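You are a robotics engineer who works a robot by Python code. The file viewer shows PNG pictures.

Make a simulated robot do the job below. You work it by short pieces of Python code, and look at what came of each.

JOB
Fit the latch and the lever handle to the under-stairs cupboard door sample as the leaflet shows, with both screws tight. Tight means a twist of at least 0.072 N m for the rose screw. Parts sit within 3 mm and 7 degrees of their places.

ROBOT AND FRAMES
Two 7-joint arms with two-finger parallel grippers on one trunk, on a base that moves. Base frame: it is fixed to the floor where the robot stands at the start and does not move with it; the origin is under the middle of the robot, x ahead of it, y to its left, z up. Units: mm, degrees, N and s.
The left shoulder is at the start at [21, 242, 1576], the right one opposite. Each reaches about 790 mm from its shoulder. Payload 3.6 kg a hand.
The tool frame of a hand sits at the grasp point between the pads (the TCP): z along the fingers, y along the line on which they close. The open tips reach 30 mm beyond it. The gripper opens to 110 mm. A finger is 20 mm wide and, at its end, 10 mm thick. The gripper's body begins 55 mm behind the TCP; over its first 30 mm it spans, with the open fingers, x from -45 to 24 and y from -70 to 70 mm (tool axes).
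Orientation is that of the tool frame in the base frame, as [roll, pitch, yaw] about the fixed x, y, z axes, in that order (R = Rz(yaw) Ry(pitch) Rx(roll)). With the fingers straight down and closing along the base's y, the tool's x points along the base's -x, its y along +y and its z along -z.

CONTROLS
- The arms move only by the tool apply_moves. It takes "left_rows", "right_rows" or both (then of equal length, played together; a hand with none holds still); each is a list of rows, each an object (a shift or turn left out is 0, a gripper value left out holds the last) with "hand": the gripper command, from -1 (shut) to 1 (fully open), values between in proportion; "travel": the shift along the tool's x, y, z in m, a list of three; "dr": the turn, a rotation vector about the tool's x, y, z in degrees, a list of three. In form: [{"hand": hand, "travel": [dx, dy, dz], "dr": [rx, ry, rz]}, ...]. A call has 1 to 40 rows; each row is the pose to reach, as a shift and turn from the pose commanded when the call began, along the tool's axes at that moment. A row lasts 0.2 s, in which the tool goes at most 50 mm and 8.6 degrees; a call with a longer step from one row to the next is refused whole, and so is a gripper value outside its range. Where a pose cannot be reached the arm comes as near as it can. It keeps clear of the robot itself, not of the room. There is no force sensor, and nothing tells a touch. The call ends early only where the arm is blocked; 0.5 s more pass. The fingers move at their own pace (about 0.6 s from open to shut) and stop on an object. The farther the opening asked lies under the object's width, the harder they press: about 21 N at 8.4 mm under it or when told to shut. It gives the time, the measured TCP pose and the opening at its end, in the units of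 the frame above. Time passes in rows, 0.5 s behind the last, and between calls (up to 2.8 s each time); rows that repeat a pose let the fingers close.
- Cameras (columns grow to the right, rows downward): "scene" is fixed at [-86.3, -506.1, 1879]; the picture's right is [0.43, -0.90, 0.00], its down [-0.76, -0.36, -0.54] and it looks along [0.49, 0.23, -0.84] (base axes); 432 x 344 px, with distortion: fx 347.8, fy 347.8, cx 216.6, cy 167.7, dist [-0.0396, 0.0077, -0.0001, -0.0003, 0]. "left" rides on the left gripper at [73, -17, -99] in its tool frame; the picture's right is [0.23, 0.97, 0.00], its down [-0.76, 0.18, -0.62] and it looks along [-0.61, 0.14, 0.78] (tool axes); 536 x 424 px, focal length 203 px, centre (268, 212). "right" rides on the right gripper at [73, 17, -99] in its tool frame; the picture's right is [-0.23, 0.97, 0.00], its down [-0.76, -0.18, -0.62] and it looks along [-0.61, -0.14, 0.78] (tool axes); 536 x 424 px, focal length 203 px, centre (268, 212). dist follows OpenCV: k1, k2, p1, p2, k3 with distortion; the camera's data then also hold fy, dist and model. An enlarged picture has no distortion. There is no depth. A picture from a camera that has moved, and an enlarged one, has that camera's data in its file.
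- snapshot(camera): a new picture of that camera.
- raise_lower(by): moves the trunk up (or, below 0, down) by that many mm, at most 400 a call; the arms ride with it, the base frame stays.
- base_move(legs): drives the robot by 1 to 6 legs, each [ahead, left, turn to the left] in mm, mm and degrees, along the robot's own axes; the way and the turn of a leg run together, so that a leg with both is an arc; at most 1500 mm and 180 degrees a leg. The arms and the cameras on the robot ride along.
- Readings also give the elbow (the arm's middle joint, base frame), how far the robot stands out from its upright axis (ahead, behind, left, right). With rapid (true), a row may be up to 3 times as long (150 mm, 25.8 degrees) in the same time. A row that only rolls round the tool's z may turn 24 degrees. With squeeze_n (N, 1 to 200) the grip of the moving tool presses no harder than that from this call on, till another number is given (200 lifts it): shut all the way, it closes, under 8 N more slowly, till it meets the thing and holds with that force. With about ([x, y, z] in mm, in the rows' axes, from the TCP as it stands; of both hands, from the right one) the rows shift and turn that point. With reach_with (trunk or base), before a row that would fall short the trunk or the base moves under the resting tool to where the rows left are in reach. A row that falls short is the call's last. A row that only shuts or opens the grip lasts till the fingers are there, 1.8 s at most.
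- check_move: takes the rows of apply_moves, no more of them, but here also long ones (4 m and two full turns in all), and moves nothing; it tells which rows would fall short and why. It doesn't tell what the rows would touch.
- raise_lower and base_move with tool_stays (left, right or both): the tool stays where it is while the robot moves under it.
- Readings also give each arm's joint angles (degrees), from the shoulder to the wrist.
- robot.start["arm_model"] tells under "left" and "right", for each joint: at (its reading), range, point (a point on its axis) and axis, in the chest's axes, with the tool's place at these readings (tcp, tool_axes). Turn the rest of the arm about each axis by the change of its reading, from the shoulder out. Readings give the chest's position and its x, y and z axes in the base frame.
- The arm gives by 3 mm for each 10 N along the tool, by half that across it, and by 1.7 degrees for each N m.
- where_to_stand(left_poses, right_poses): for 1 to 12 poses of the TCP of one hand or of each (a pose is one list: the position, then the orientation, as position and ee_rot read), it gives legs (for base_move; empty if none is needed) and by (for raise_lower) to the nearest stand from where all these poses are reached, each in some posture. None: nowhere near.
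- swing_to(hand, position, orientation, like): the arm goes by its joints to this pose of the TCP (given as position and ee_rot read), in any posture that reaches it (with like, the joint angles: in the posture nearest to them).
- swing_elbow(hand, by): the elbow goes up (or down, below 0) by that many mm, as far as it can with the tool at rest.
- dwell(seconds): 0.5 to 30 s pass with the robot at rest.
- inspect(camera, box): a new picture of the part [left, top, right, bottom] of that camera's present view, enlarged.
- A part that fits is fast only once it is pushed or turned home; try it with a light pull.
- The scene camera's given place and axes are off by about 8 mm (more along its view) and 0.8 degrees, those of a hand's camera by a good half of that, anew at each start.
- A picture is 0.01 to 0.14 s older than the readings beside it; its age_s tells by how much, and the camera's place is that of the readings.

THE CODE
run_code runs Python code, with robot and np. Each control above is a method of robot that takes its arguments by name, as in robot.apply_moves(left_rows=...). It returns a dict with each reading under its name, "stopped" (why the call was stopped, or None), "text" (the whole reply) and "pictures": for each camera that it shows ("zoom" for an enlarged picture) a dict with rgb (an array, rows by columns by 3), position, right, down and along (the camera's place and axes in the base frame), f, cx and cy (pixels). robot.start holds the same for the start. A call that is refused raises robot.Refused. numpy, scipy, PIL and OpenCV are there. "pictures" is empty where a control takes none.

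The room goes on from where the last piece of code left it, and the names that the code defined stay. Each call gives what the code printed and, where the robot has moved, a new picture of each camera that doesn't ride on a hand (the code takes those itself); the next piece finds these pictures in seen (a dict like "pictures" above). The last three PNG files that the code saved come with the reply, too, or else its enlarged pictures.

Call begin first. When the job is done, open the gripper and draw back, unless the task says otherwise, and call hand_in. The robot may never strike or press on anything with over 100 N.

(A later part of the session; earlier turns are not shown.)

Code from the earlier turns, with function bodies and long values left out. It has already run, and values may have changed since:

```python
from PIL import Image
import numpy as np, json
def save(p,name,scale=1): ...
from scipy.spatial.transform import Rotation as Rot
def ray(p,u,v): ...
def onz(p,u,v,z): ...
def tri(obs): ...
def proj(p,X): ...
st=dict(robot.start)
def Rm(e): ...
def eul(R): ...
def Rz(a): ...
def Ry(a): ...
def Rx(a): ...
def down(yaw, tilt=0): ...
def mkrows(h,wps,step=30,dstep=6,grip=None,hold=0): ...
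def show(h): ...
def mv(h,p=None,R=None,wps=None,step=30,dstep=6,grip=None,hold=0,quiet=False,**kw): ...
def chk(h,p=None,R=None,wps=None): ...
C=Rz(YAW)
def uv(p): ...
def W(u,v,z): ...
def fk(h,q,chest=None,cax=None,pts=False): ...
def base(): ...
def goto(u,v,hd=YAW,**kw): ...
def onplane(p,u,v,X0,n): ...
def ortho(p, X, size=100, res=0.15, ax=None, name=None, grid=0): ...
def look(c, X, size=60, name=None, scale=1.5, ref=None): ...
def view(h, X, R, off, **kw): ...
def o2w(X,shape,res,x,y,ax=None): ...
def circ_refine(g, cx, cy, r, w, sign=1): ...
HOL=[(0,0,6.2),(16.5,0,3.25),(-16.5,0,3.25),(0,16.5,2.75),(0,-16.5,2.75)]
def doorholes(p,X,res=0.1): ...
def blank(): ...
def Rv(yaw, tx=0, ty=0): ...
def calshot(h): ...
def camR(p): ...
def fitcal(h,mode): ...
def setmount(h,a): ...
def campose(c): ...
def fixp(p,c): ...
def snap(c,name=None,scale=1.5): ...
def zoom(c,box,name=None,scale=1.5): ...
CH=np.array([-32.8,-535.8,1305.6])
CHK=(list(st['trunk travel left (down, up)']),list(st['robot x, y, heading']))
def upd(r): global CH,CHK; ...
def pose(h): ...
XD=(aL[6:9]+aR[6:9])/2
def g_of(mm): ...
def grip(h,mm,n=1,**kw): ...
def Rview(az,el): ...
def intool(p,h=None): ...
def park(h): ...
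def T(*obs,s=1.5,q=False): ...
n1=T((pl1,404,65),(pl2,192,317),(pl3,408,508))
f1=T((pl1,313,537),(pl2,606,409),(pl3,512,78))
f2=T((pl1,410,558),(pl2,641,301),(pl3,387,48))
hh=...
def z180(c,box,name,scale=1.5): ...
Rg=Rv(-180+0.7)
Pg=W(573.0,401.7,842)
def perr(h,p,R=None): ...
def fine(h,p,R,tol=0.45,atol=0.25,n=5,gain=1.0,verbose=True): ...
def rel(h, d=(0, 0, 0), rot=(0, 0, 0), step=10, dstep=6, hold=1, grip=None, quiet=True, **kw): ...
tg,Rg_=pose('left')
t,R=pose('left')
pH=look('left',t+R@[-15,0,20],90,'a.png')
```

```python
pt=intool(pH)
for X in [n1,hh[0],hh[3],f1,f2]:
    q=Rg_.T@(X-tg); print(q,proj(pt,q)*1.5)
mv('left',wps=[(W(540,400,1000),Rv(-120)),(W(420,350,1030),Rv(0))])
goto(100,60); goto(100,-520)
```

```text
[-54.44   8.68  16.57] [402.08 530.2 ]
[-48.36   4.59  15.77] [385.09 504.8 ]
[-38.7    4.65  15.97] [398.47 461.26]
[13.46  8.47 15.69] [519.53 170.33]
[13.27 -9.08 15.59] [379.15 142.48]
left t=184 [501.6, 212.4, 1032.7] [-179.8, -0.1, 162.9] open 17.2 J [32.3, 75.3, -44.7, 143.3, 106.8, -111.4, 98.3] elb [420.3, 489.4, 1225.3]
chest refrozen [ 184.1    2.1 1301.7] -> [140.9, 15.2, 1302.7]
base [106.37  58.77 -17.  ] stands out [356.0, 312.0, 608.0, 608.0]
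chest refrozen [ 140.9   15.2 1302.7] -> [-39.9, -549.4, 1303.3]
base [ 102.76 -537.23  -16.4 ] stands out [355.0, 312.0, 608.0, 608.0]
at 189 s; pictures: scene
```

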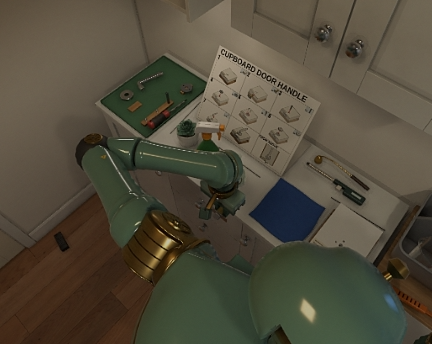

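```python
mv('left',W(430,-450,1000),Rv(0))
view('left',XD,Rv(0),[10,-55,95],hold=1)
def seedoor(h,X=None):
    p=look(h,XD,64); o,sc=doorholes(p,XD)
    P=np.array([x[1] for x in o]); good=[abs(x[2]/r-1)<0.06 and x[3]<0.05 for x,r in zip(o,[6.4,3.33,3.33,2.83,2.83])]
    Q=np.array([P[i]-W(HOL[i][0]*17/16.5,HOL[i][1]*17/16.5,0) for i in range(5) if good[i]])
    return Q.mean(0),p,sum(good)
X0,p,n=seedoor('left'); print(uv(X0),n)
t0_,_=pose('left')
def raw(h,d,rot=(0,0,0),n=2,**kw):
    t,R=pose(h)
    row={'travel':[float(x) for x in R.T@C@np.array(d,float)/1000],'dr':[float(x) for x in R.T@C@np.array(rot,float)]}
    return upd(robot.apply_moves(**{h+'_rows':[row]*n},**kw))
cum=np.zeros(3)
for d in [(0,.5,0)]*4+[(0,-.5,0)]*4+[(0.5,0,0)]*3+[(-0.5,0,0)]*3+[(0,0,-1)]*3+[(0,0,0)]*2:
    raw('left',d); cum+=d
    X,p,n=seedoor('left'); t,R=pose('left')
    print(cum,'fk',uv(t-t0_),'door-fk err',uv(X-X0)[:2],st['left_joint angles'])
blank()
```

```text
left t=191 [280.4, -557.5, 999.9] [-179.7, -0.1, 162.9] open 17.2 J [54.2, 27.2, -70.4, 120.9, 109.1, -134.3, 132.5] elb [300.4, -273.3, 1124.6]
left t=193 [404.4, -627.9, 961.3] [179.9, 0.0, 163.0] open 17.2 J [53.3, 10.2, -58.0, 81.7, 92.2, -128.2, 100.3] elb [293.4, -364.6, 1112.0]
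[ 559.31 -538.15  870.27] 5
[0.  0.5 0. ] fk [0.21 1.18 0.92] door-fk err [0.56 0.94] [53.4, 10.4, -58.0, 81.9, 92.4, -128.3, 100.5]
[0. 1. 0.] fk [0.07 2.04 0.01] door-fk err [-0.45  0.47] [53.3, 10.5, -58.0, 81.9, 92.3, -128.2, 100.2]
[0.  1.5 0. ] fk [1.15 2.41 0.79] door-fk err [0.63 0.59] [53.4, 10.5, -57.9, 81.8, 92.3, -128.2, 100.1]
[0. 2. 0.] fk [0.89 3.52 1.06] door-fk err [0.67 1.17] [53.4, 10.7, -57.9, 82.0, 92.5, -128.3, 100.3]
[0.  1.5 0. ] fk [0.43 3.14 1.02] door-fk err [0.12 0.69] [53.4, 10.7, -58.0, 82.1, 92.5, -128.3, 100.3]
[0. 1. 0.] fk [0.68 1.4  1.38] door-fk err [0.08 0.64] [53.5, 10.4, -58.0, 81.8, 92.5, -128.3, 100.4]
[0.  0.5 0. ] fk [0.75 0.81 0.85] door-fk err [0.45 0.75] [53.5, 10.3, -58.1, 81.7, 92.3, -128.2, 100.3]
[0. 0. 0.] fk [0.17 0.77 0.1 ] door-fk err [-0.42  0.99] [53.4, 10.3, -58.1, 81.7, 92.3, -128.2, 100.3]
[0.5 0.  0. ] fk [1.08 1.32 0.53] door-fk err [-0.77  0.66] [53.5, 10.3, -58.0, 81.5, 92.4, -128.2, 100.1]
[1. 0. 0.] fk [1.56 0.72 1.15] door-fk err [-0.55  0.21] [53.6, 10.2, -58.0, 81.4, 92.4, -128.2, 100.1]
[1.5 0.  0. ] fk [1.56 0.72 1.15] door-fk err [-0.61  0.29] [53.6, 10.2, -58.0, 81.4, 92.4, -128.2, 100.1]
[1. 0. 0.] fk [1.29 1.23 0.53] door-fk err [-0.58  0.05] [53.5, 10.3, -58.0, 81.5, 92.3, -128.1, 100.0]
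[0.5 0.  0. ] fk [1.34 1.51 0.53] door-fk err [-0.03  1.28] [53.5, 10.3, -58.0, 81.5, 92.3, -128.2, 100.2]
[0. 0. 0.] fk [ 1.08  2.02 -0.08] door-fk err [-0.02  1.26] [53.4, 10.4, -58.0, 81.6, 92.2, -128.1, 100.1]
[ 0.  0. -1.] fk [ 1.28  0.62 -0.35] door-fk err [ 0.15 -0.04] [53.4, 10.2, -58.0, 81.4, 92.0, -127.9, 99.9]
[ 0.  0. -2.] fk [ 0.56  0.74 -1.  ] door-fk err [0.46 0.27] [53.3, 10.3, -58.1, 81.6, 91.9, -127.8, 100.0]
[ 0.  0. -3.] fk [ 0.14  0.54 -3.33] door-fk err [-0.8   0.38] [53.1, 10.2, -58.1, 81.3, 91.6, -127.5, 99.6]
[ 0.  0. -3.] fk [ 0.43  0.74 -3.33] door-fk err [-0.33  0.66] [53.1, 10.2, -58.1, 81.3, 91.5, -127.5, 99.6]
[ 0.  0. -3.] fk [ 0.43  0.74 -3.33] door-fk err [-0.37  0.54] [53.1, 10.2, -58.1, 81.3, 91.5, -127.5, 99.6]
at 203 s; pictures: scene, z.png
```

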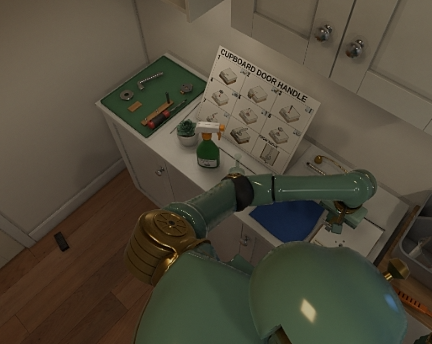

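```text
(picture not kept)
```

```python
XD=W(559.25,-537.55,870.3)
ZL=XD[2]-20
Pl=XD+W(-57-57.5-12,0,-20+23.9)
mv('left',wps=[(W(uv(Pl)[0]-5,uv(Pl)[1],950),Rv(0)),(Pl,Rv(0))],step=20,hold=1)
print(perr('left',Pl,Rv(0)))
XE=XD+W(-57,0,-20)
R=Rview(60,25); P=XE-R@np.array([0,0,200.]); print(uv(P))
w=[(W(400,-800,1000),Rview(40,50)),(P,R)]
chk('right',wps=w)
```

```text
left t=206 [257.6, -639.1, 871.8] [179.9, -0.1, 163.0] open 17.2 J [38.5, 9.7, -71.2, 94.8, 77.0, -119.9, 112.3] elb [235.8, -351.9, 1048.6]
(array([ 0.97,  1.53, -1.27]), array([ 0.17,  0.05, -0.02]))
[ 411.62 -694.53  934.82]
right hand would fall short: row 4, 5, 6 (row 4: joint 4 at its end (1 is at the shoulder); short by 9.0 mm and 8.0 degrees; another posture of the arm reaches the last pose; with reach_with the robot looks for a place from which the rows are in reach)
at 206 s; pictures: scene
```

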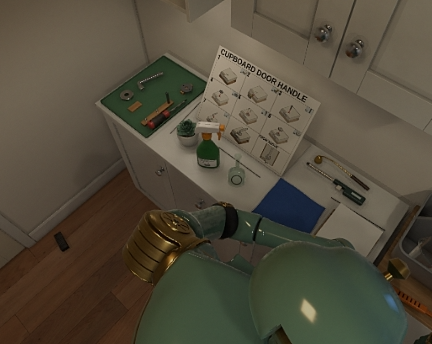

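```python
show('right'); print(uv(pose('right')[0]))
R=Rview(65,25); P=XE-R@np.array([0,0,190.]); print(uv(P))
w=[(W(440,-830,980),Rview(10,80)),(W(430,-780,960),Rview(60,45)),(P,R)]
r=chk('right',wps=w)
if 'every row' in r['text']:
    mv('right',wps=w,hold=1)
    snap('right','a.png'); pr=look('right',XE+W(-10,0,0),60,'b.png')
    pl=look('left',XE+W(-10,0,8),50,'c.png')
```

```text
right t=206 [137.6, -925.0, 1039.9] [-179.7, 0.1, 163.7] open 110.2 J [107.8, 75.9, -122.6, 136.9, 104.5, -89.3, 87.8] elb [-76.2, -1097.2, 1311.7]
[ 401.8  -844.57 1039.75]
[ 429.48 -693.61  930.6 ]
every row is in reach
right t=210 [208.1, -788.5, 928.6] [-179.3, 65.0, -131.2] open 110.2 J [38.4, 66.5, -88.3, 116.7, 31.2, 6.7, 8.1] elb [-84.3, -1073.4, 1177.9]
at 210 s; pictures: scene, a.png, b.png, c.png
```

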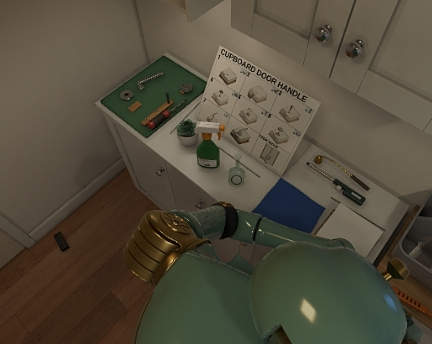

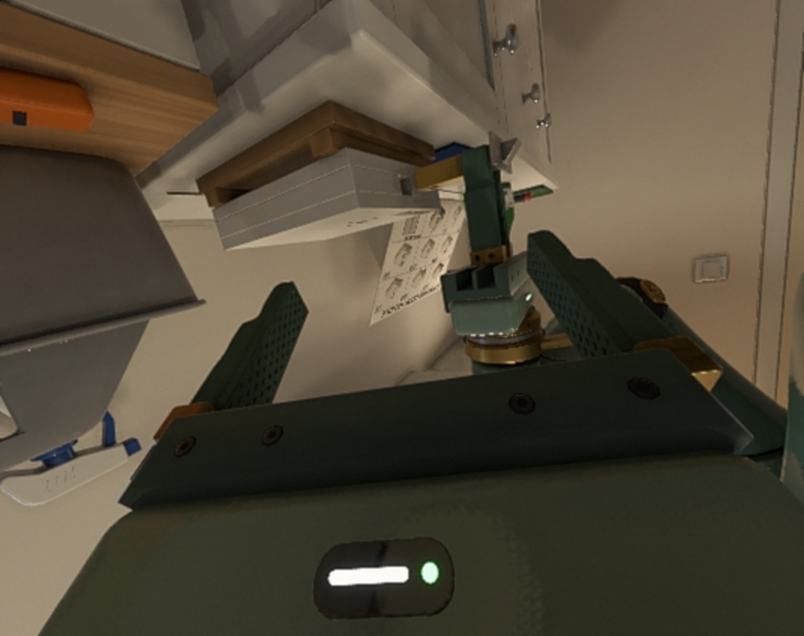

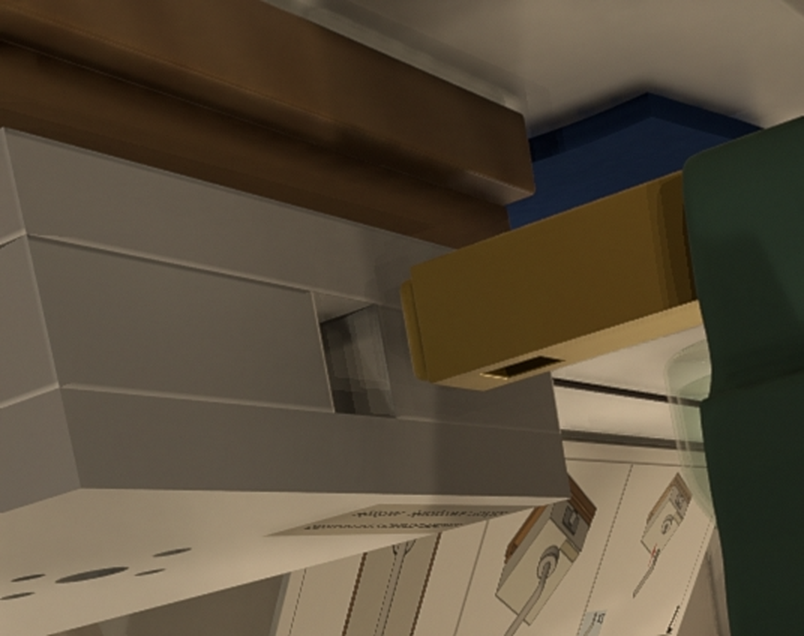

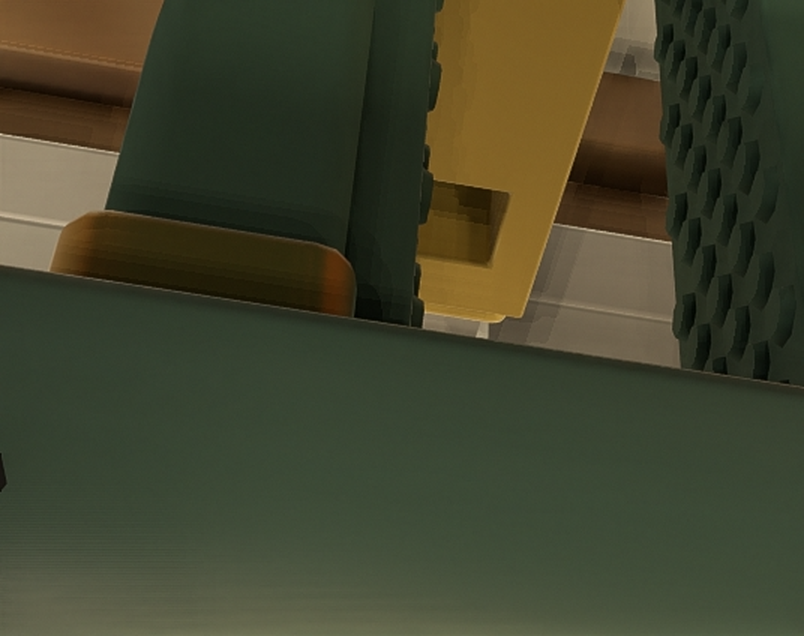

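```python
def onv(p,a,b,v,s=1.5): return uv(onplane(p,a/s,b/s,W(0,v,0),C[:,1]))
def onu(p,a,b,u,s=1.5): return uv(onplane(p,a/s,b/s,W(u,0,0),C[:,0]))
def onZ(p,a,b,z,s=1.5): return uv(onz(p,a/s,b/s,z))
xd=uv(XD); t,R=pose('left'); tl=uv(t); print(xd,tl)
print('hole near',onv(pr,313,291,xd[1]-9.5),onv(pr,335,413,xd[1]-9.5),'far',onv(pr,376,304,xd[1]+9.5),onv(pr,393,418,xd[1]+9.5))
print('latch',[onv(pr,a,b,tl[1]-8.9) for a,b in [(412,267),(430,381),(683,171),(697,301)]])
print('centre hole',onv(pr,92,575,xd[1]))
print('left cam nose +v',onZ(pl,523,317,tl[2]-15.9),'hole +v wall',onu(pl,489,328,502.2))
```

```text
[ 559.25 -537.55  870.3 ] [ 433.11 -535.94  875.94]
hole near [ 501.17 -547.05  844.98] [ 501.25 -547.05  861.84] far [ 501.16 -528.05  845.04] [ 501.71 -528.05  861.62]
latch [array([ 486.05, -544.84,  845.85]), array([ 486.32, -544.84,  861.14]), array([ 445.67, -544.84,  845.84]), array([ 446.24, -544.84,  861.59])]
centre hole [ 557.88 -537.55  873.24]
left cam nose +v [ 487.83 -526.68  860.04] hole +v wall [ 502.2  -527.16  849.16]
at 210 s; pictures: none, as the robot has not moved
```

```python
print(CH,st['chest position'],st['trunk travel left (down, up)'],CHK,st['left_position'],pose('left')[0])
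rel('left',(10,-1.2,0),step=4)
t,R=pose('left'); tl=uv(t); print(tl,perr('left',Pl,Rv(0)))
pr=look('right',XE+W(-10,0,0),50,'b.png'); pl=look('left',XE+W(-10,0,8),50,'c.png')
```

```text
[ -39.9 -549.4 1303.3] [-39.4, -549.0, 1300.4] [-417.0, 347.0] ([-417.0, 347.0], [-58.8, -543.8, -16.4]) [257.6, -639.0, 872.2] [ 257.5  -639.15  875.94]
[ 442.9  -538.14  877.18] (array([10.15, -0.59,  2.98]), array([0.06, 0.1 , 0.02]))
at 211 s; pictures: scene, b.png, c.png
```

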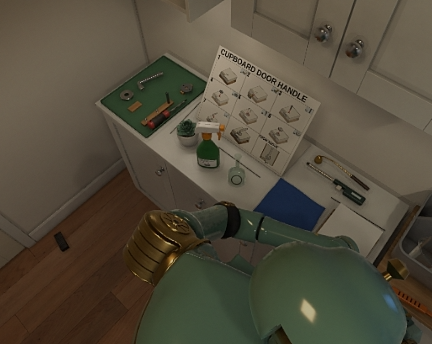

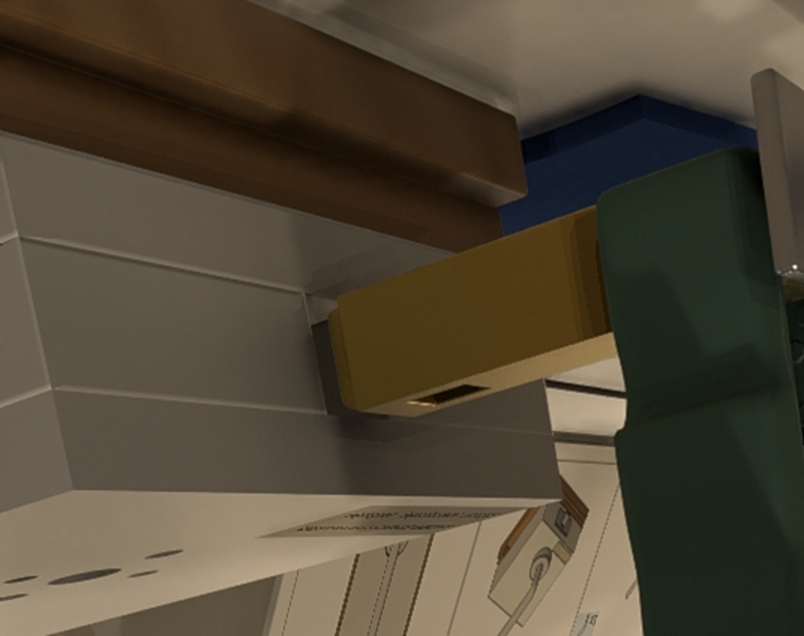

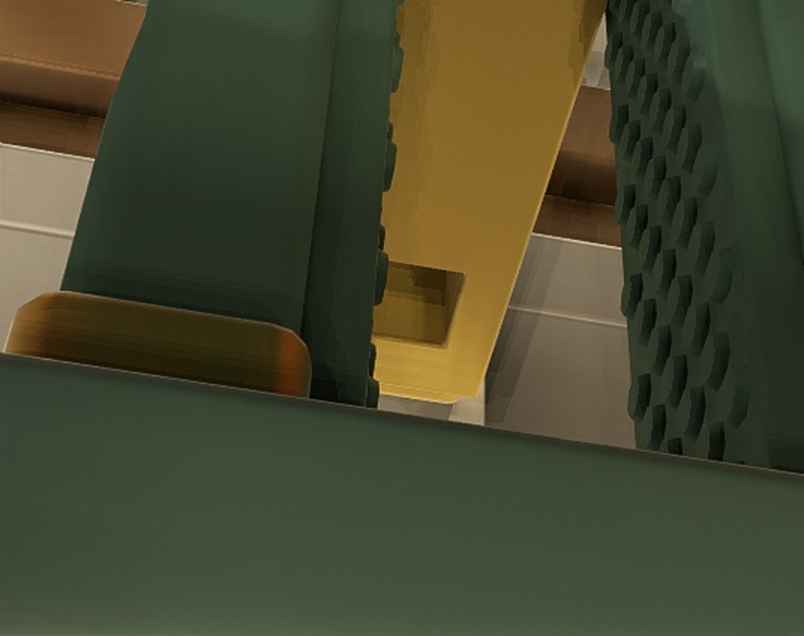

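```python
xd=uv(XD)
print('hole near',onv(pr,304,294,xd[1]-9.5),onv(pr,326,414,xd[1]-9.5))
print('latch',[onv(pr,a,b,tl[1]-8.9) for a,b in [(338,296),(358,410),(595,205),(613,333)]])
print('left cam nose +v',onZ(pl,479,397,tl[2]-15.9),'hole +v wall',onu(pl,485,405,501.7),onu(pl,484,423,501.7))
def chest_meas():
    v=[np.array(st['chest position'])]
    for h in('left','right'): v.append(np.array(st[h+'_position'])-fk(h,st[h+'_joint angles'],np.zeros(3))[0])
    return np.mean(v,0)
def upd(r):
    global CH,CHK
    for k,v in r.items():
        if k not in('pictures',): st[k]=v
    if r.get('stopped'): print('STOPPED:',r['stopped'])
    tt=st['trunk travel left (down, up)']; b=st['robot x, y, heading']; m=chest_meas()
    if abs(tt[0]-CHK[0][0])>1.5 or np.abs(np.array(b)-CHK[1]).max()>3:
        CH=m; CHK=(list(tt),list(b))
    elif np.abs(CH-m).max()>1.7:
        k=np.abs(CH-m)>1.7; print('chest jump',m-CH); CH=np.where(k,m,CH)
    return r
print(chest_meas()-CH); upd({}); print(uv(pose('left')[0]))
```

```text
hole near [ 502.25 -547.05  845.43] [ 502.23 -547.05  862.06]
latch [array([ 496.86, -547.04,  847.22]), array([ 496.92, -547.04,  862.84]), array([ 456.99, -547.04,  847.09]), array([ 457.13, -547.04,  863.04])]
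left cam nose +v [ 497.46 -528.87  861.28] hole +v wall [ 501.7  -527.36  858.31] [ 501.7  -527.44  860.57]
[ 0.76 -0.66 -3.72]
chest jump [ 0.76 -0.66 -3.72]
[ 442.9  -538.14  873.47]
at 211 s; pictures: none, as the robot has not moved
```

```python
t0_,R0_=pose('left')
raw('left',(1,0.7,-1.2)); print(uv(pose('left')[0]-t0_))
rel('left',(11,0,0),step=2); print(uv(pose('left')[0]-t0_),perr('left',Pl,Rv(0)))
pr=look('right',XE+W(-10,0,0),50,'b.png')
```

```text
[ 1.09  0.06 -1.68]
[12.36  0.74 -2.24] (array([22.5 ,  0.15, -2.97]), array([ 0.16,  0.06, -0.  ]))
at 213 s; pictures: scene, b.png
```

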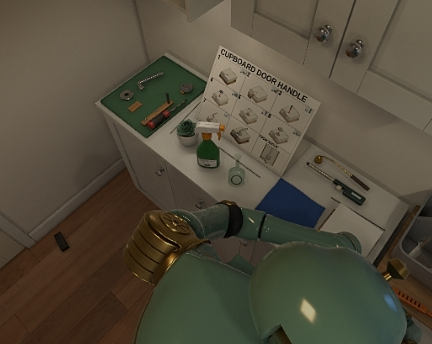

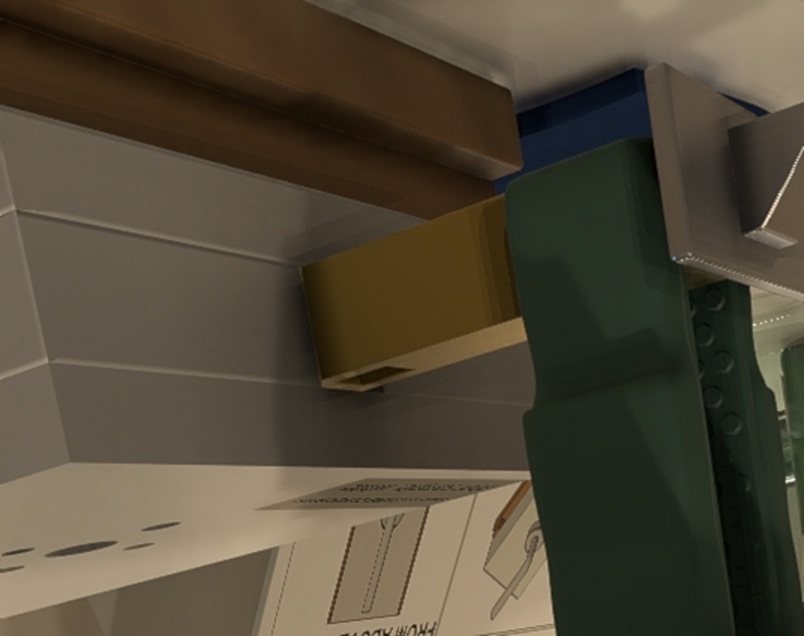

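```python
rel('left',(33,0,0.3),step=4); print(uv(pose('left')[0]),perr('left',Pl,Rv(0)))
pr=look('right',XE+W(-10,0,0),70,'a.png')
grip('left',30)
rel('left',(0,0,35),step=8); print(uv(pose('left')[0]))
pr=look('right',XE+W(-10,0,0),70,'b.png')
```

```text
[ 488.55 -537.58  871.91] (array([55.8 , -0.03, -2.29]), array([ 0.07,  0.09, -0.06]))
left opening 30.4
chest jump [ 0.19 -0.19  2.21]
[ 489.99 -537.5   907.39]
at 217 s; pictures: scene, a.png, b.png
```

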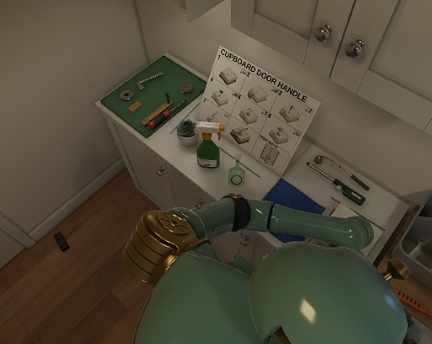

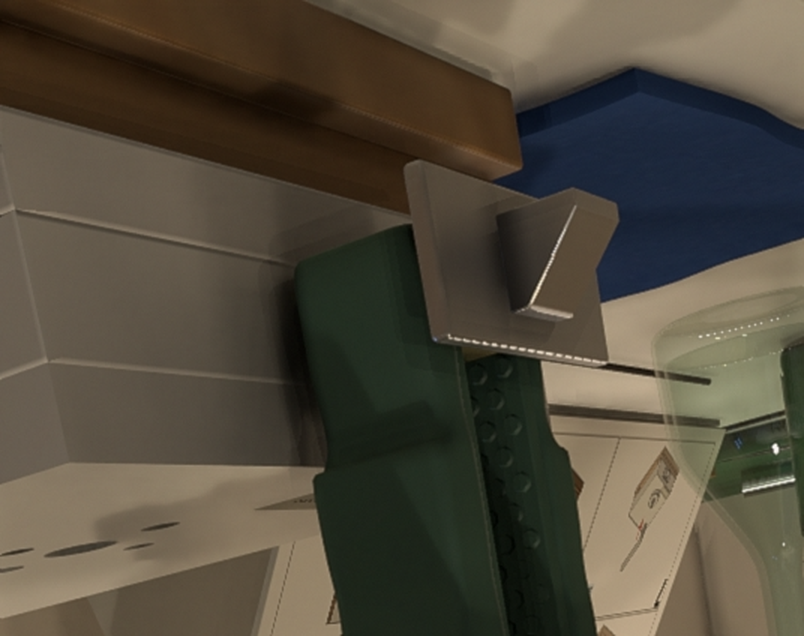

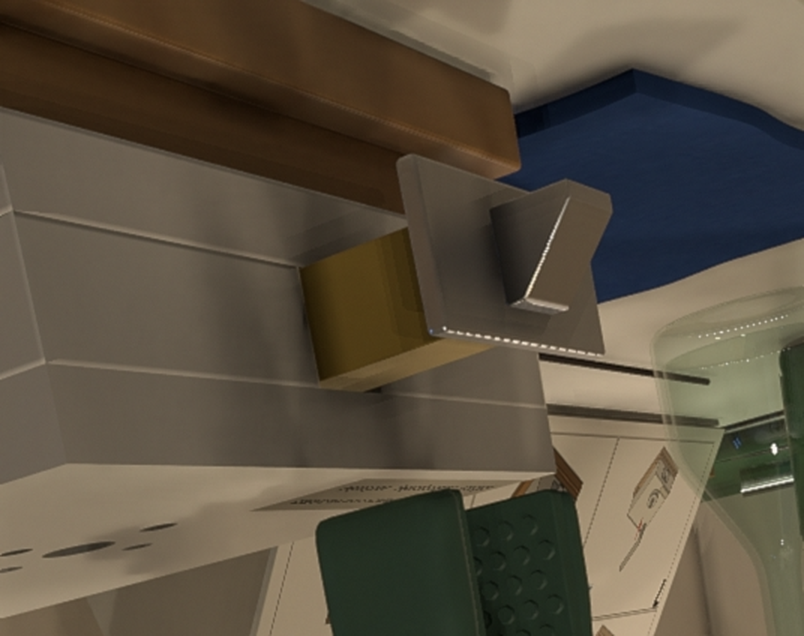

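```python
mv('left',W(450,-537.6,905),Rv(0),grip=g_of(24),step=15,hold=1)
mv('left',W(450,-537.6,872),Rv(0),step=10,hold=1); print(uv(pose('left')[0]))
rel('left',(34,0,0),step=4); print(uv(pose('left')[0]))
pr=look('right',XE+W(-10,0,0),70,'a.png')
```

```text
left t=218 [273.3, -645.5, 907.3] [179.9, 0.0, 163.0] open 23.9 J [42.2, 9.3, -69.4, 96.6, 84.3, -126.1, 116.5] elb [249.0, -359.5, 1063.3]
left t=219 [273.7, -648.0, 873.5] [-179.9, 0.2, 163.1] open 23.9 J [39.5, 8.4, -69.8, 91.5, 76.3, -118.4, 109.1] elb [238.9, -361.3, 1053.2]
[ 450.63 -539.7   872.23]
[ 484.39 -538.56  872.06]
at 221 s; pictures: scene, a.png
```

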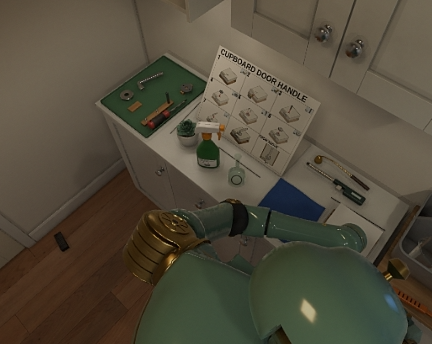

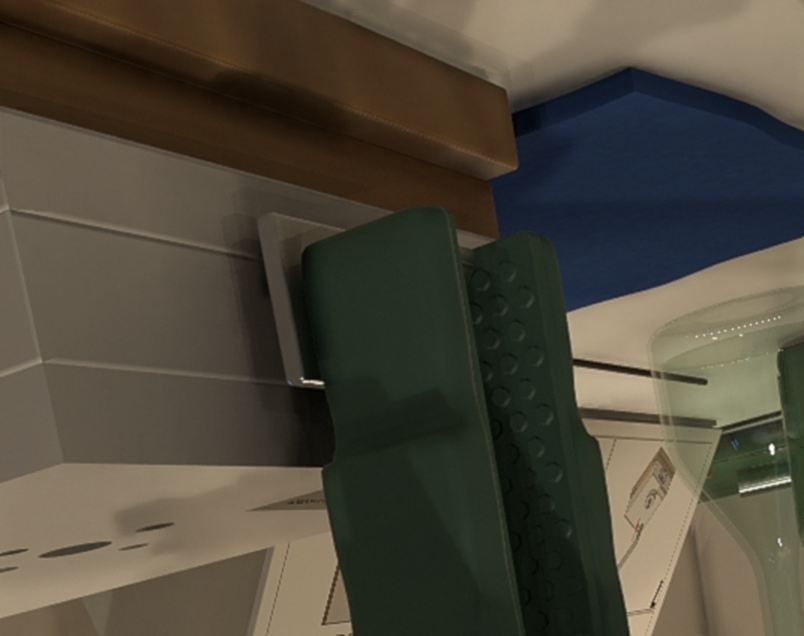

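```python
cum=0; t0_,_=pose('left')
for i in range(5):
    raw('left',(1.5,0,0)); cum+=1.5
    pr=look('right',XE+W(-10,0,0),70)
    im=ortho(pr,XD+W(-62,-28.5,-20),(30,30),0.1,ax=(-C[:,0],np.array([0,0,-1.])))
    print(cum,uv(pose('left')[0]-t0_),uv(pose('left')[0]),uv(st['left_position']))
    ims=[im] if i==0 else ims+[im]
Image.fromarray(np.hstack(ims)).save('a.png'); save(pr,'b.png',1.5)
```

```text
1.5 [ 1.17  0.47 -0.34] [ 485.56 -538.09  871.72] [ 486.68 -537.71  872.9 ]
3.0 [ 3.39 -0.25 -0.09] [ 487.78 -538.82  871.97] [ 488.77 -538.74  873.  ]
4.5 [ 3.67 -0.3  -0.53] [ 488.06 -538.86  871.53] [ 489.86 -538.2   871.5 ]
6.0 [ 5.07  0.29 -1.14] [ 489.46 -538.27  870.92] [ 489.61 -538.06  871.8 ]
7.5 [ 6.25  0.64 -0.91] [ 490.64 -537.93  871.14] [ 489.7  -538.03  871.8 ]
at 224 s; pictures: scene, a.png, b.png
```

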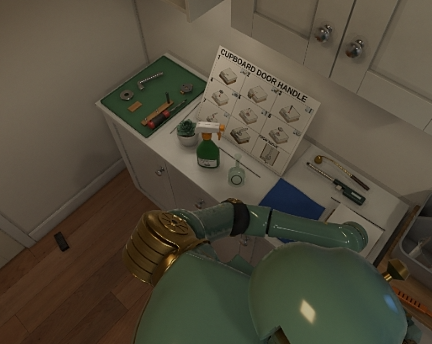

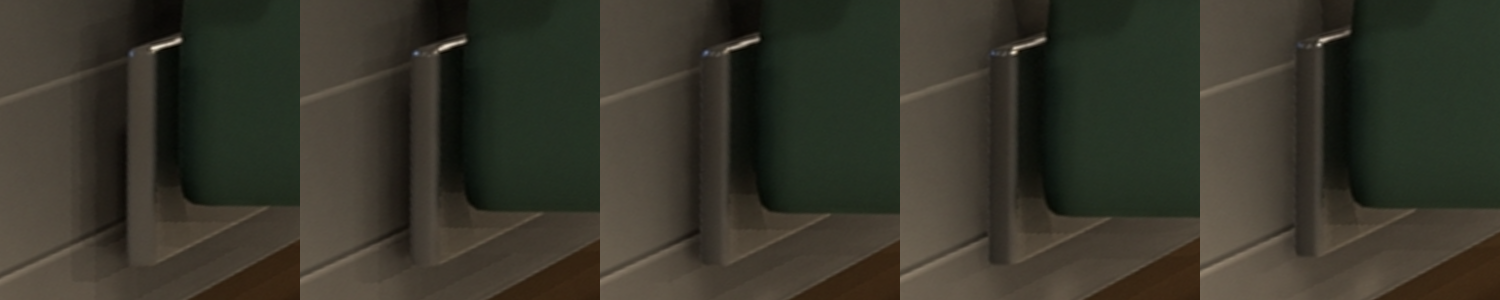

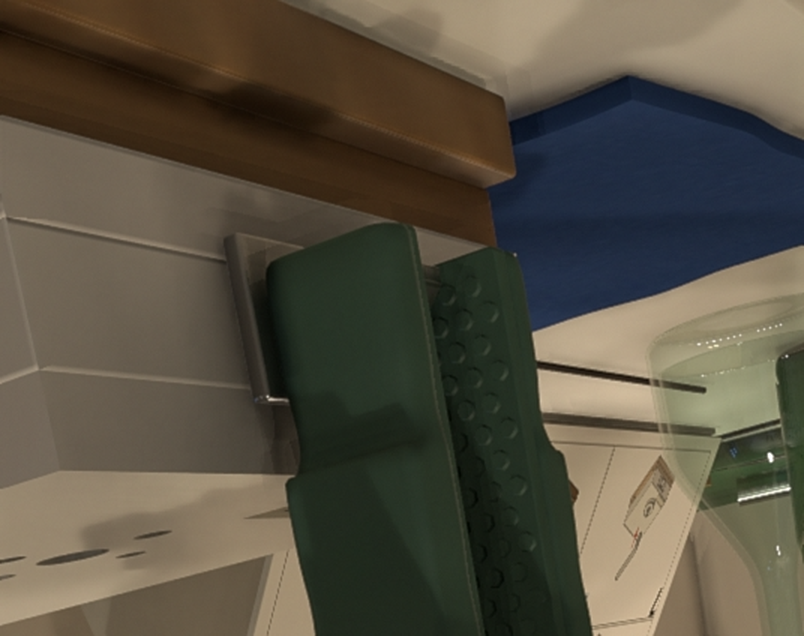

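```python
raw('left',(-15,0,0)); 
pr=look('right',XE+W(-5,0,0),70,'b.png')
mv('left',wps=[(W(465,-537.6,930),Rv(0)),(XD-Rv(0)@np.array([66,-17,75.]),Rv(0))],hold=1,grip=g_of(40))
X,p,n=seedoor('left'); print(uv(X),n)
ortho(p,XD,50,0.0625,name='a.png',grid=5);
```

```text
left t=227 [445.4, -681.5, 943.6] [-180.0, -0.1, 162.9] open 40.4 J [59.5, -2.8, -57.5, 53.9, 80.7, -113.6, 82.1] elb [291.3, -435.4, 1141.6]
[ 559.18 -537.87  870.3 ] 5
at 227 s; pictures: scene, b.png, a.png
```

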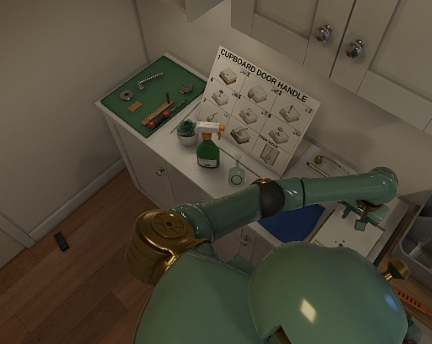

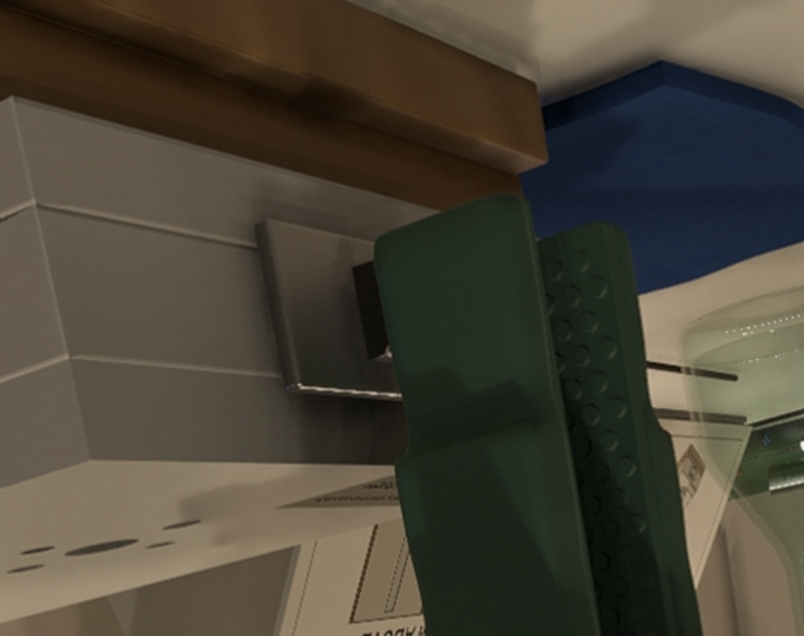

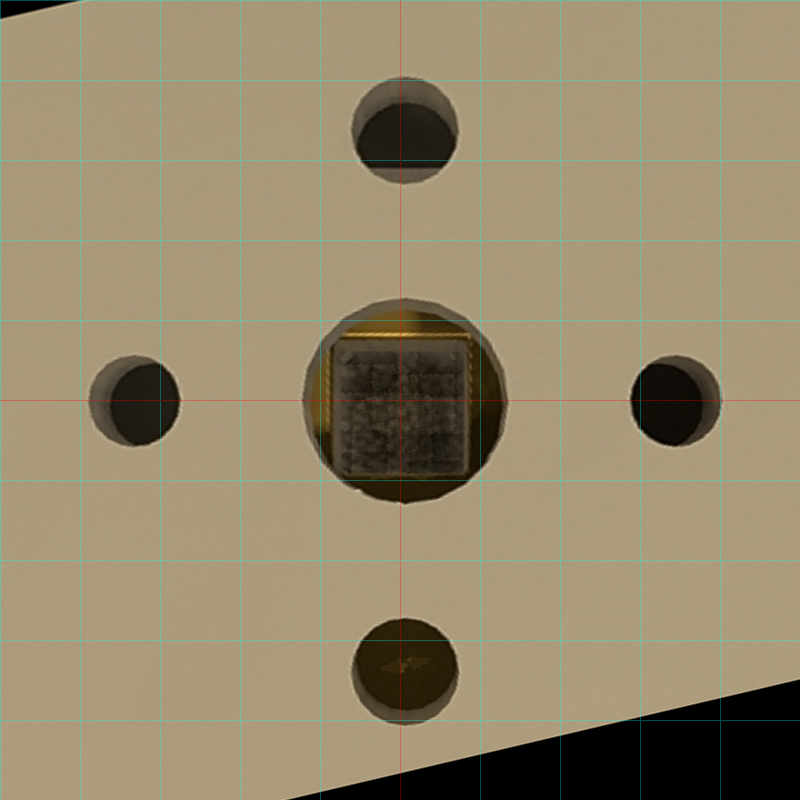

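```python
def parkR():
    u0,v0,_=base()
    return mv('right',wps=[(W(u0+330,v0-270,980),Rview(55,50)),(W(u0+330,v0-310,1000),Rview(10,80)),(W(u0+320,v0-320,1030),Rv(0))],quiet=True)
def parkL(via=None):
    u0,v0,_=base(); t,R=pose('left'); q=uv(t); w=[]
    if q[2]<1000: w.append((W(q[0],q[1],1000),R))
    if via: w+=via
    w.append((W(410,v0+300,1030),Rv(0)))
    return mv('left',wps=w,quiet=True)
def tomat(u=150,v=60):
    goto(100,v); goto(u,v)
def todoor(v=-520):
    u0,v0,_=base()
    if u0>115: goto(100,v0)
    goto(100,v)
parkL(); parkR(); show('left'); show('right'); tomat()
XS=W(647,305,845)
mv('left',W(520,340,1010),Rv(0),grip=1)
view('left',XS,Rv(0,0,0),[-35,0,115],hold=1)
ps1=look('left',XS,80,'a.png')
view('left',XS,Rv(-90,0,0),[-35,0,115],hold=1)
ps2=look('left',XS,80,'b.png')
```

```text
chest jump [ 0.05 -0.06  4.03]
left t=235 [320.2, -345.1, 1033.7] [179.9, 0.0, 163.1] open 40.4 J [32.0, 67.0, -39.3, 134.8, 111.3, -121.4, 97.5] elb [207.8, -79.4, 1195.3]
right t=235 [155.0, -944.3, 1030.7] [179.9, -0.1, 163.1] open 110.2 J [90.5, 76.6, -105.1, 130.8, 105.0, -91.8, 83.3] elb [-80.4, -1098.9, 1294.9]
base [103.84  70.12 -16.5 ] stands out [378.0, 312.0, 595.0, 607.0]
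base [142.71  63.71 -16.4 ] stands out [376.0, 311.0, 596.0, 606.0]
chest jump [ 1.85  0.22 -0.16]
left t=241 [597.4, 174.3, 1010.4] [-179.9, -0.2, 163.0] open 110.2 J [40.4, 53.6, -45.2, 119.1, 109.2, -127.1, 95.5] elb [463.4, 424.9, 1154.7]
left t=242 [673.2, 110.6, 960.1] [-179.9, 0.0, 162.9] open 110.2 J [43.7, 33.9, -44.8, 93.2, 95.1, -126.2, 82.8] elb [493.0, 329.5, 1113.7]
left t=246 [719.5, 135.7, 960.8] [179.8, -0.4, 72.9] open 110.2 J [45.7, 31.8, -39.2, 82.5, 91.8, -125.9, -18.0] elb [500.0, 321.3, 1115.3]
at 246 s; pictures: scene, a.png, b.png
```

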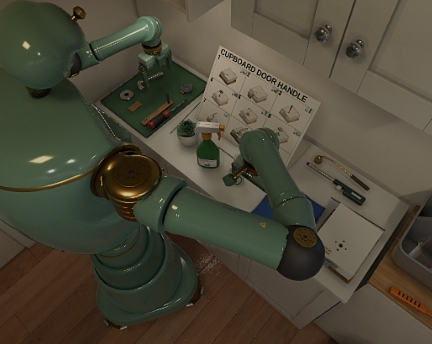

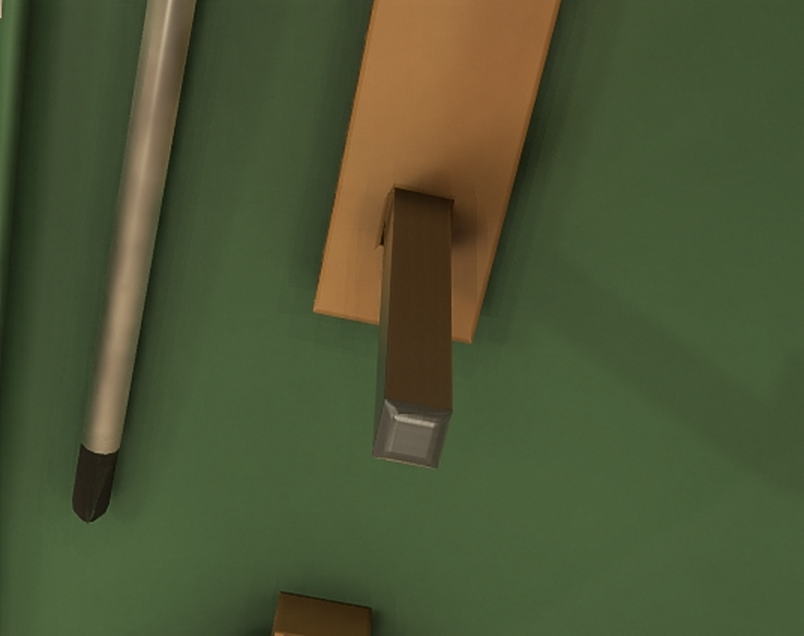

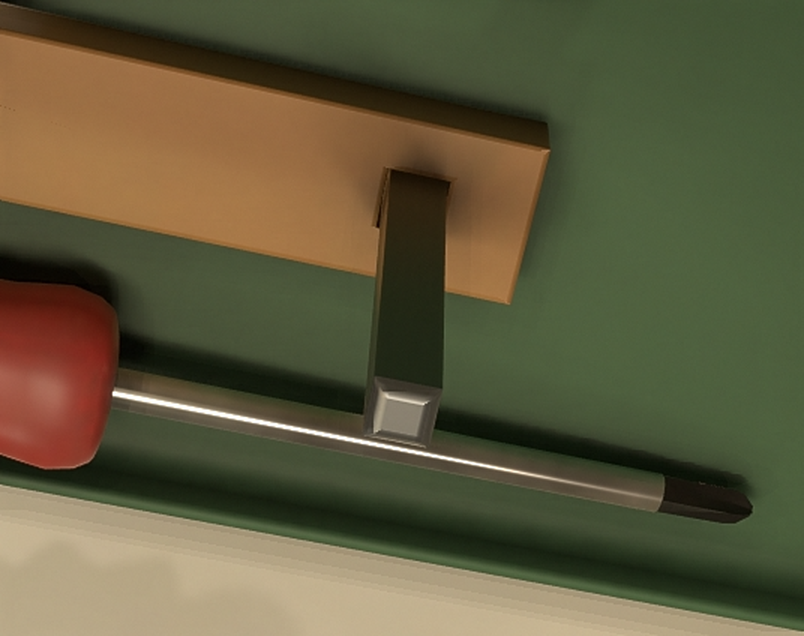

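```python
tc=[T((ps1,386,400),(ps2,364,435)),T((ps1,452,410),(ps2,374,376)),T((ps1,438,468),(ps2,441,389)),T((ps1,373,457),(ps2,431,446))]
print('top'); top=T((ps1,411,439),(ps2,403,416))
print('foot'); T((ps1,453,201),(ps2,390,170))
print('holder'); T((ps1,471,341),(ps2,548,150)); T((ps1,315,311),(ps2,510,302)); print(onu(ps2,547,123,670),onv(ps2,547,123,uv(T((ps1,471,341),(ps2,548,150),q=True))[1]))
print('sd tip'); T((ps1,87,521),(ps2,752,509)); T((ps1,100,450),(ps2,663,495))
```

```text
[643.64 302.96 872.42] [0.18, 0.18]
[643.31 310.72 872.2 ] [0.2, 0.2]
[651.2  310.88 872.36] [0.22, 0.22]
[651.68 303.07 872.05] [0.17, 0.17]
top
[647.58 306.83 873.13] [0.24, 0.24]
foot
[643.24 311.25 813.25] [0.28, 0.28]
holder
[664.18 318.95 812.9 ] [0.27, 0.27]
[664.52 295.36 813.05] [0.28, 0.28]
[670.   303.2  758.37] [664.27 318.95 802.13]
sd tip
[712.55 266.15 807.92] [0.26, 0.26]
[696.92 266.95 810.57] [0.3, 0.3]
at 246 s; pictures: none, as the robot has not moved
```

```python
Rg=Rv(0.8); Pg=W(647.5,306.9,885)
mv('left',Pg+[0,0,45],Rg,grip=g_of(30),hold=1)
mv('left',Pg,Rg,step=10,hold=1); print(perr('left',Pg,Rg))
e,a=perr('left',Pg,Rg)
if np.abs(e).max()>0.8: raw('left',-e*0.8); print(perr('left',Pg,Rg))
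t,R=pose('left'); p=look('left',t+R@[0,0,35],60,'a.png');
```

```text
left t=249 [708.8, 103.5, 929.8] [-179.6, 0.0, 163.7] open 29.7 J [44.0, 26.9, -40.5, 79.5, 85.5, -121.1, 71.4] elb [495.4, 298.6, 1102.3]
left t=251 [708.4, 104.5, 883.9] [179.8, 0.0, 163.6] open 29.7 J [41.6, 24.9, -41.4, 73.5, 77.4, -112.2, 64.0] elb [486.9, 290.5, 1088.9]
(array([-1.39,  1.52,  0.37]), array([ 0.35,  0.04, -0.06]))
(array([-0.29,  0.72, -0.58]), array([ 0.39,  0.12, -0.12]))
at 251 s; pictures: scene, a.png
```

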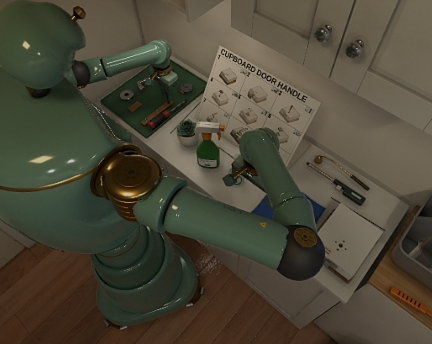

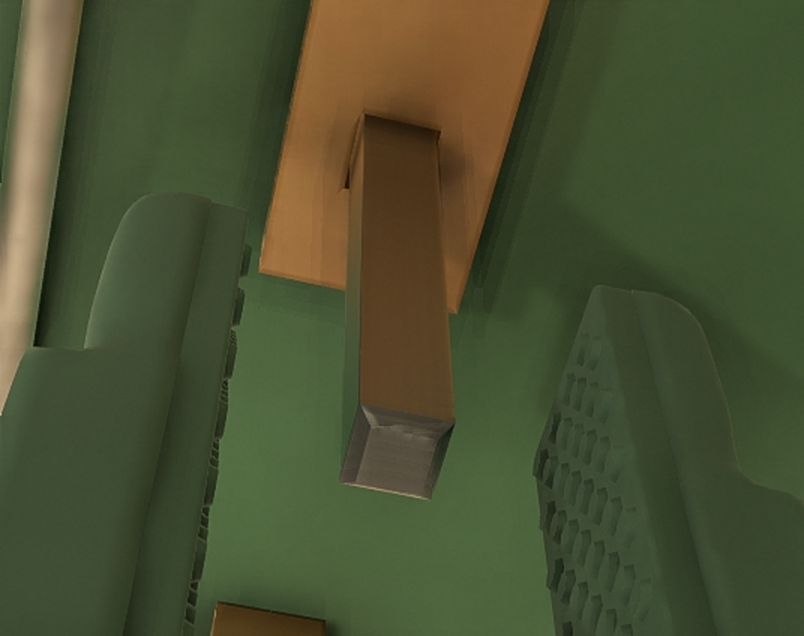

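```python
pt=intool(p); print([onz(pt,a/1.5,b/1.5,uv(t)[2]-872.3) for a,b in [(361,404),(455,418),(431,498),(341,483)]])
grip('left',13); grip('left',0); tg,Rg_=pose('left'); print(uv(tg))
rel('left',(0,0,16),step=4); rel('left',(0,0,50),step=20)
t,R=pose('left'); pH=look('left',t+R@[0,0,45],60,'a.png');
```

```text
[array([ 3.46, -4.2 , 12.12]), array([ 3.89,  3.59, 12.12]), array([-4.33,  3.61, 12.12]), array([-4.55, -4.17, 12.12])]
left opening 12.3
left opening 6.6
[647.97 306.92 885.65]
at 255 s; pictures: scene, a.png
```

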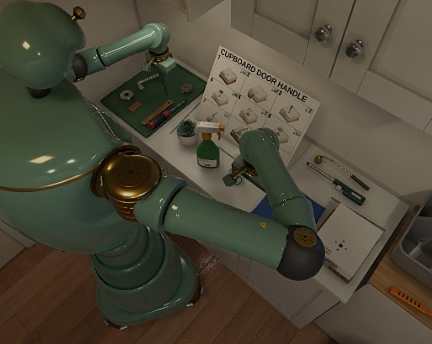

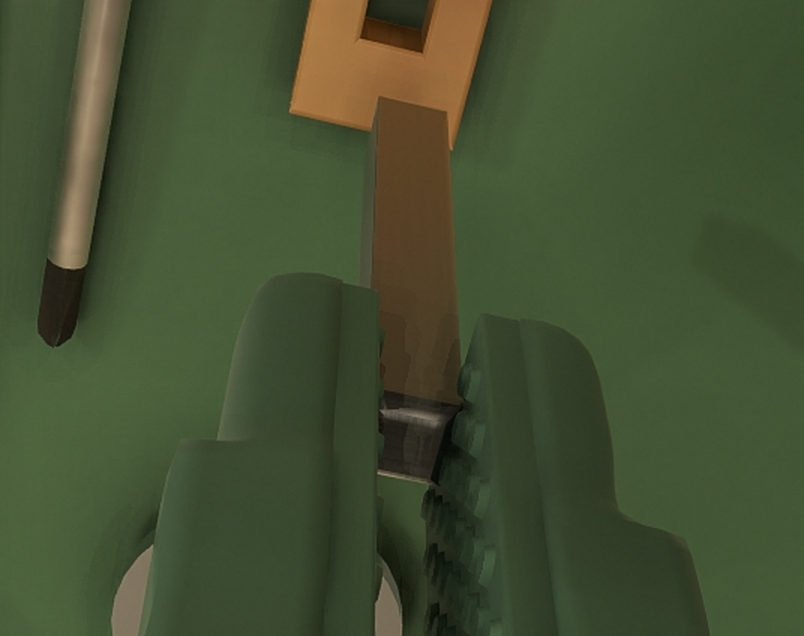

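```python
pt=intool(pH)
print([onplane(pt,a/1.5,b/1.5,[3.7,0,0],[1,0,0]) for a,b in [(379,96),(447,111),(461,405)]])
parkL(); todoor()
mv('left',W(470,-470,1030),Rv(0))
view('left',XD,Rv(0),[30,-35,125],hold=1)
X,p,n=seedoor('left'); print(uv(X),n); XD=X
def sideR(X,az=65,el=25,dist=190):
    R=Rview(az,el); P=X-R@np.array([0,0,float(dist)]); u0,v0,_=base()
    t,Rc=pose('right')
    if Rc[2,2]<-0.95: w=[(W(u0+340,v0-300,990),Rview(10,80)),(W(u0+340,v0-260,975),Rview(60,45)),(P,R)]
    else: w=[(P,R)]
    rows=mkrows('right',w,45,8); r=robot.check_move(right_rows=rows)
    if 'every row' not in r['text']: print(r['text']); return
    mv('right',wps=w,hold=1); print(uv(pose('right')[0]))
sideR(XD+[0,0,8],az=75,el=25,dist=190)
snap('right','a.png');
```

```text
[array([ 3.7 , -3.57, 91.97]), array([ 3.7 ,  4.5 , 92.22]), array([ 3.7 ,  3.97, 24.32])]
base [102.66  60.98 -16.6 ] stands out [379.0, 308.0, 604.0, 606.0]
base [ 104.75 -522.19  -16.  ] stands out [378.0, 309.0, 604.0, 607.0]
left t=265 [311.6, -585.4, 1029.4] [-179.8, 0.2, 162.9] open 6.6 J [59.0, 18.3, -68.6, 111.1, 114.5, -139.1, 133.7] elb [320.9, -306.0, 1141.3]
left t=267 [419.1, -650.0, 994.2] [180.0, -0.1, 162.9] open 6.6 J [57.6, 2.1, -56.7, 73.5, 93.1, -131.2, 101.0] elb [301.7, -390.3, 1134.0]
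[ 560.59 -538.49  870.3 ] 5
right t=271 [287.5, -822.8, 957.1] [179.6, 64.9, -122.1] open 110.2 J [42.8, 62.5, -76.2, 100.2, 154.5, -33.4, -91.1] elb [-41.8, -1054.9, 1177.5]
[ 516.1  -702.28  958.15]
at 271 s; pictures: scene, a.png
```

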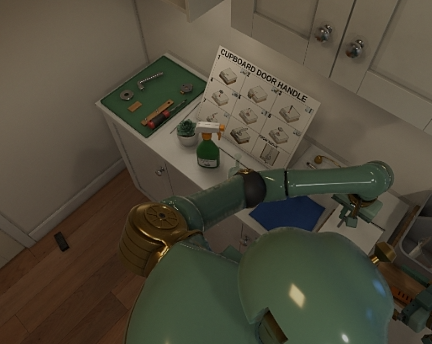

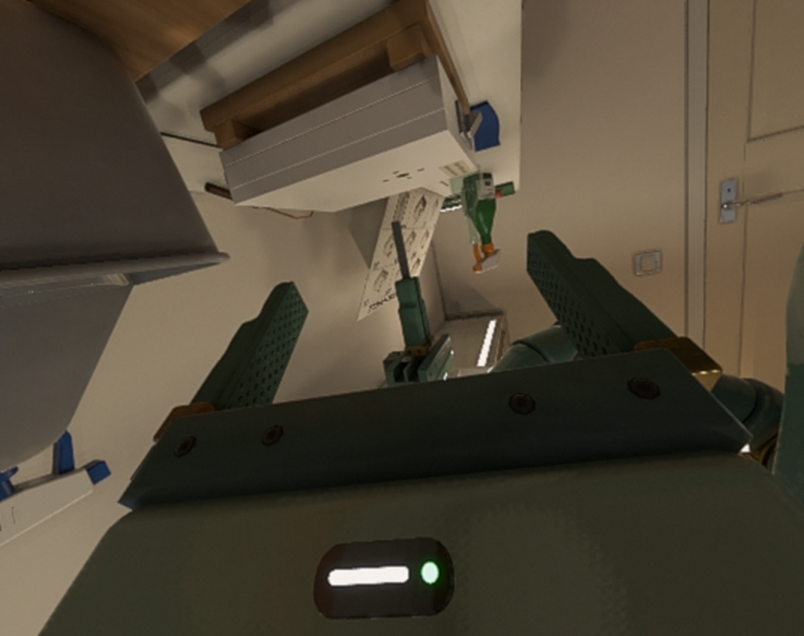

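```python
t,R=pose('left')
pr=look('right',t+R@[0,0,58],90,'b.png'); pl=look('left',t+R@[0,0,45],60,'c.png')
im=ortho(pr,t+R@[0,0,58],(60,100),0.125,ax=(-R[:,0]*-1,R[:,2]),name='a.png',grid=5)
p=snap('right'); print('tray rim corner',[onZ(p,229,258,z) for z in (920,940,960)])
```

```text
tray rim corner [array([ 601.42, -703.51,  920.  ]), array([ 395.78, -880.56,  940.  ]), array([  190.15, -1057.6 ,   960.  ])]
at 271 s; pictures: b.png, c.png, a.png
```

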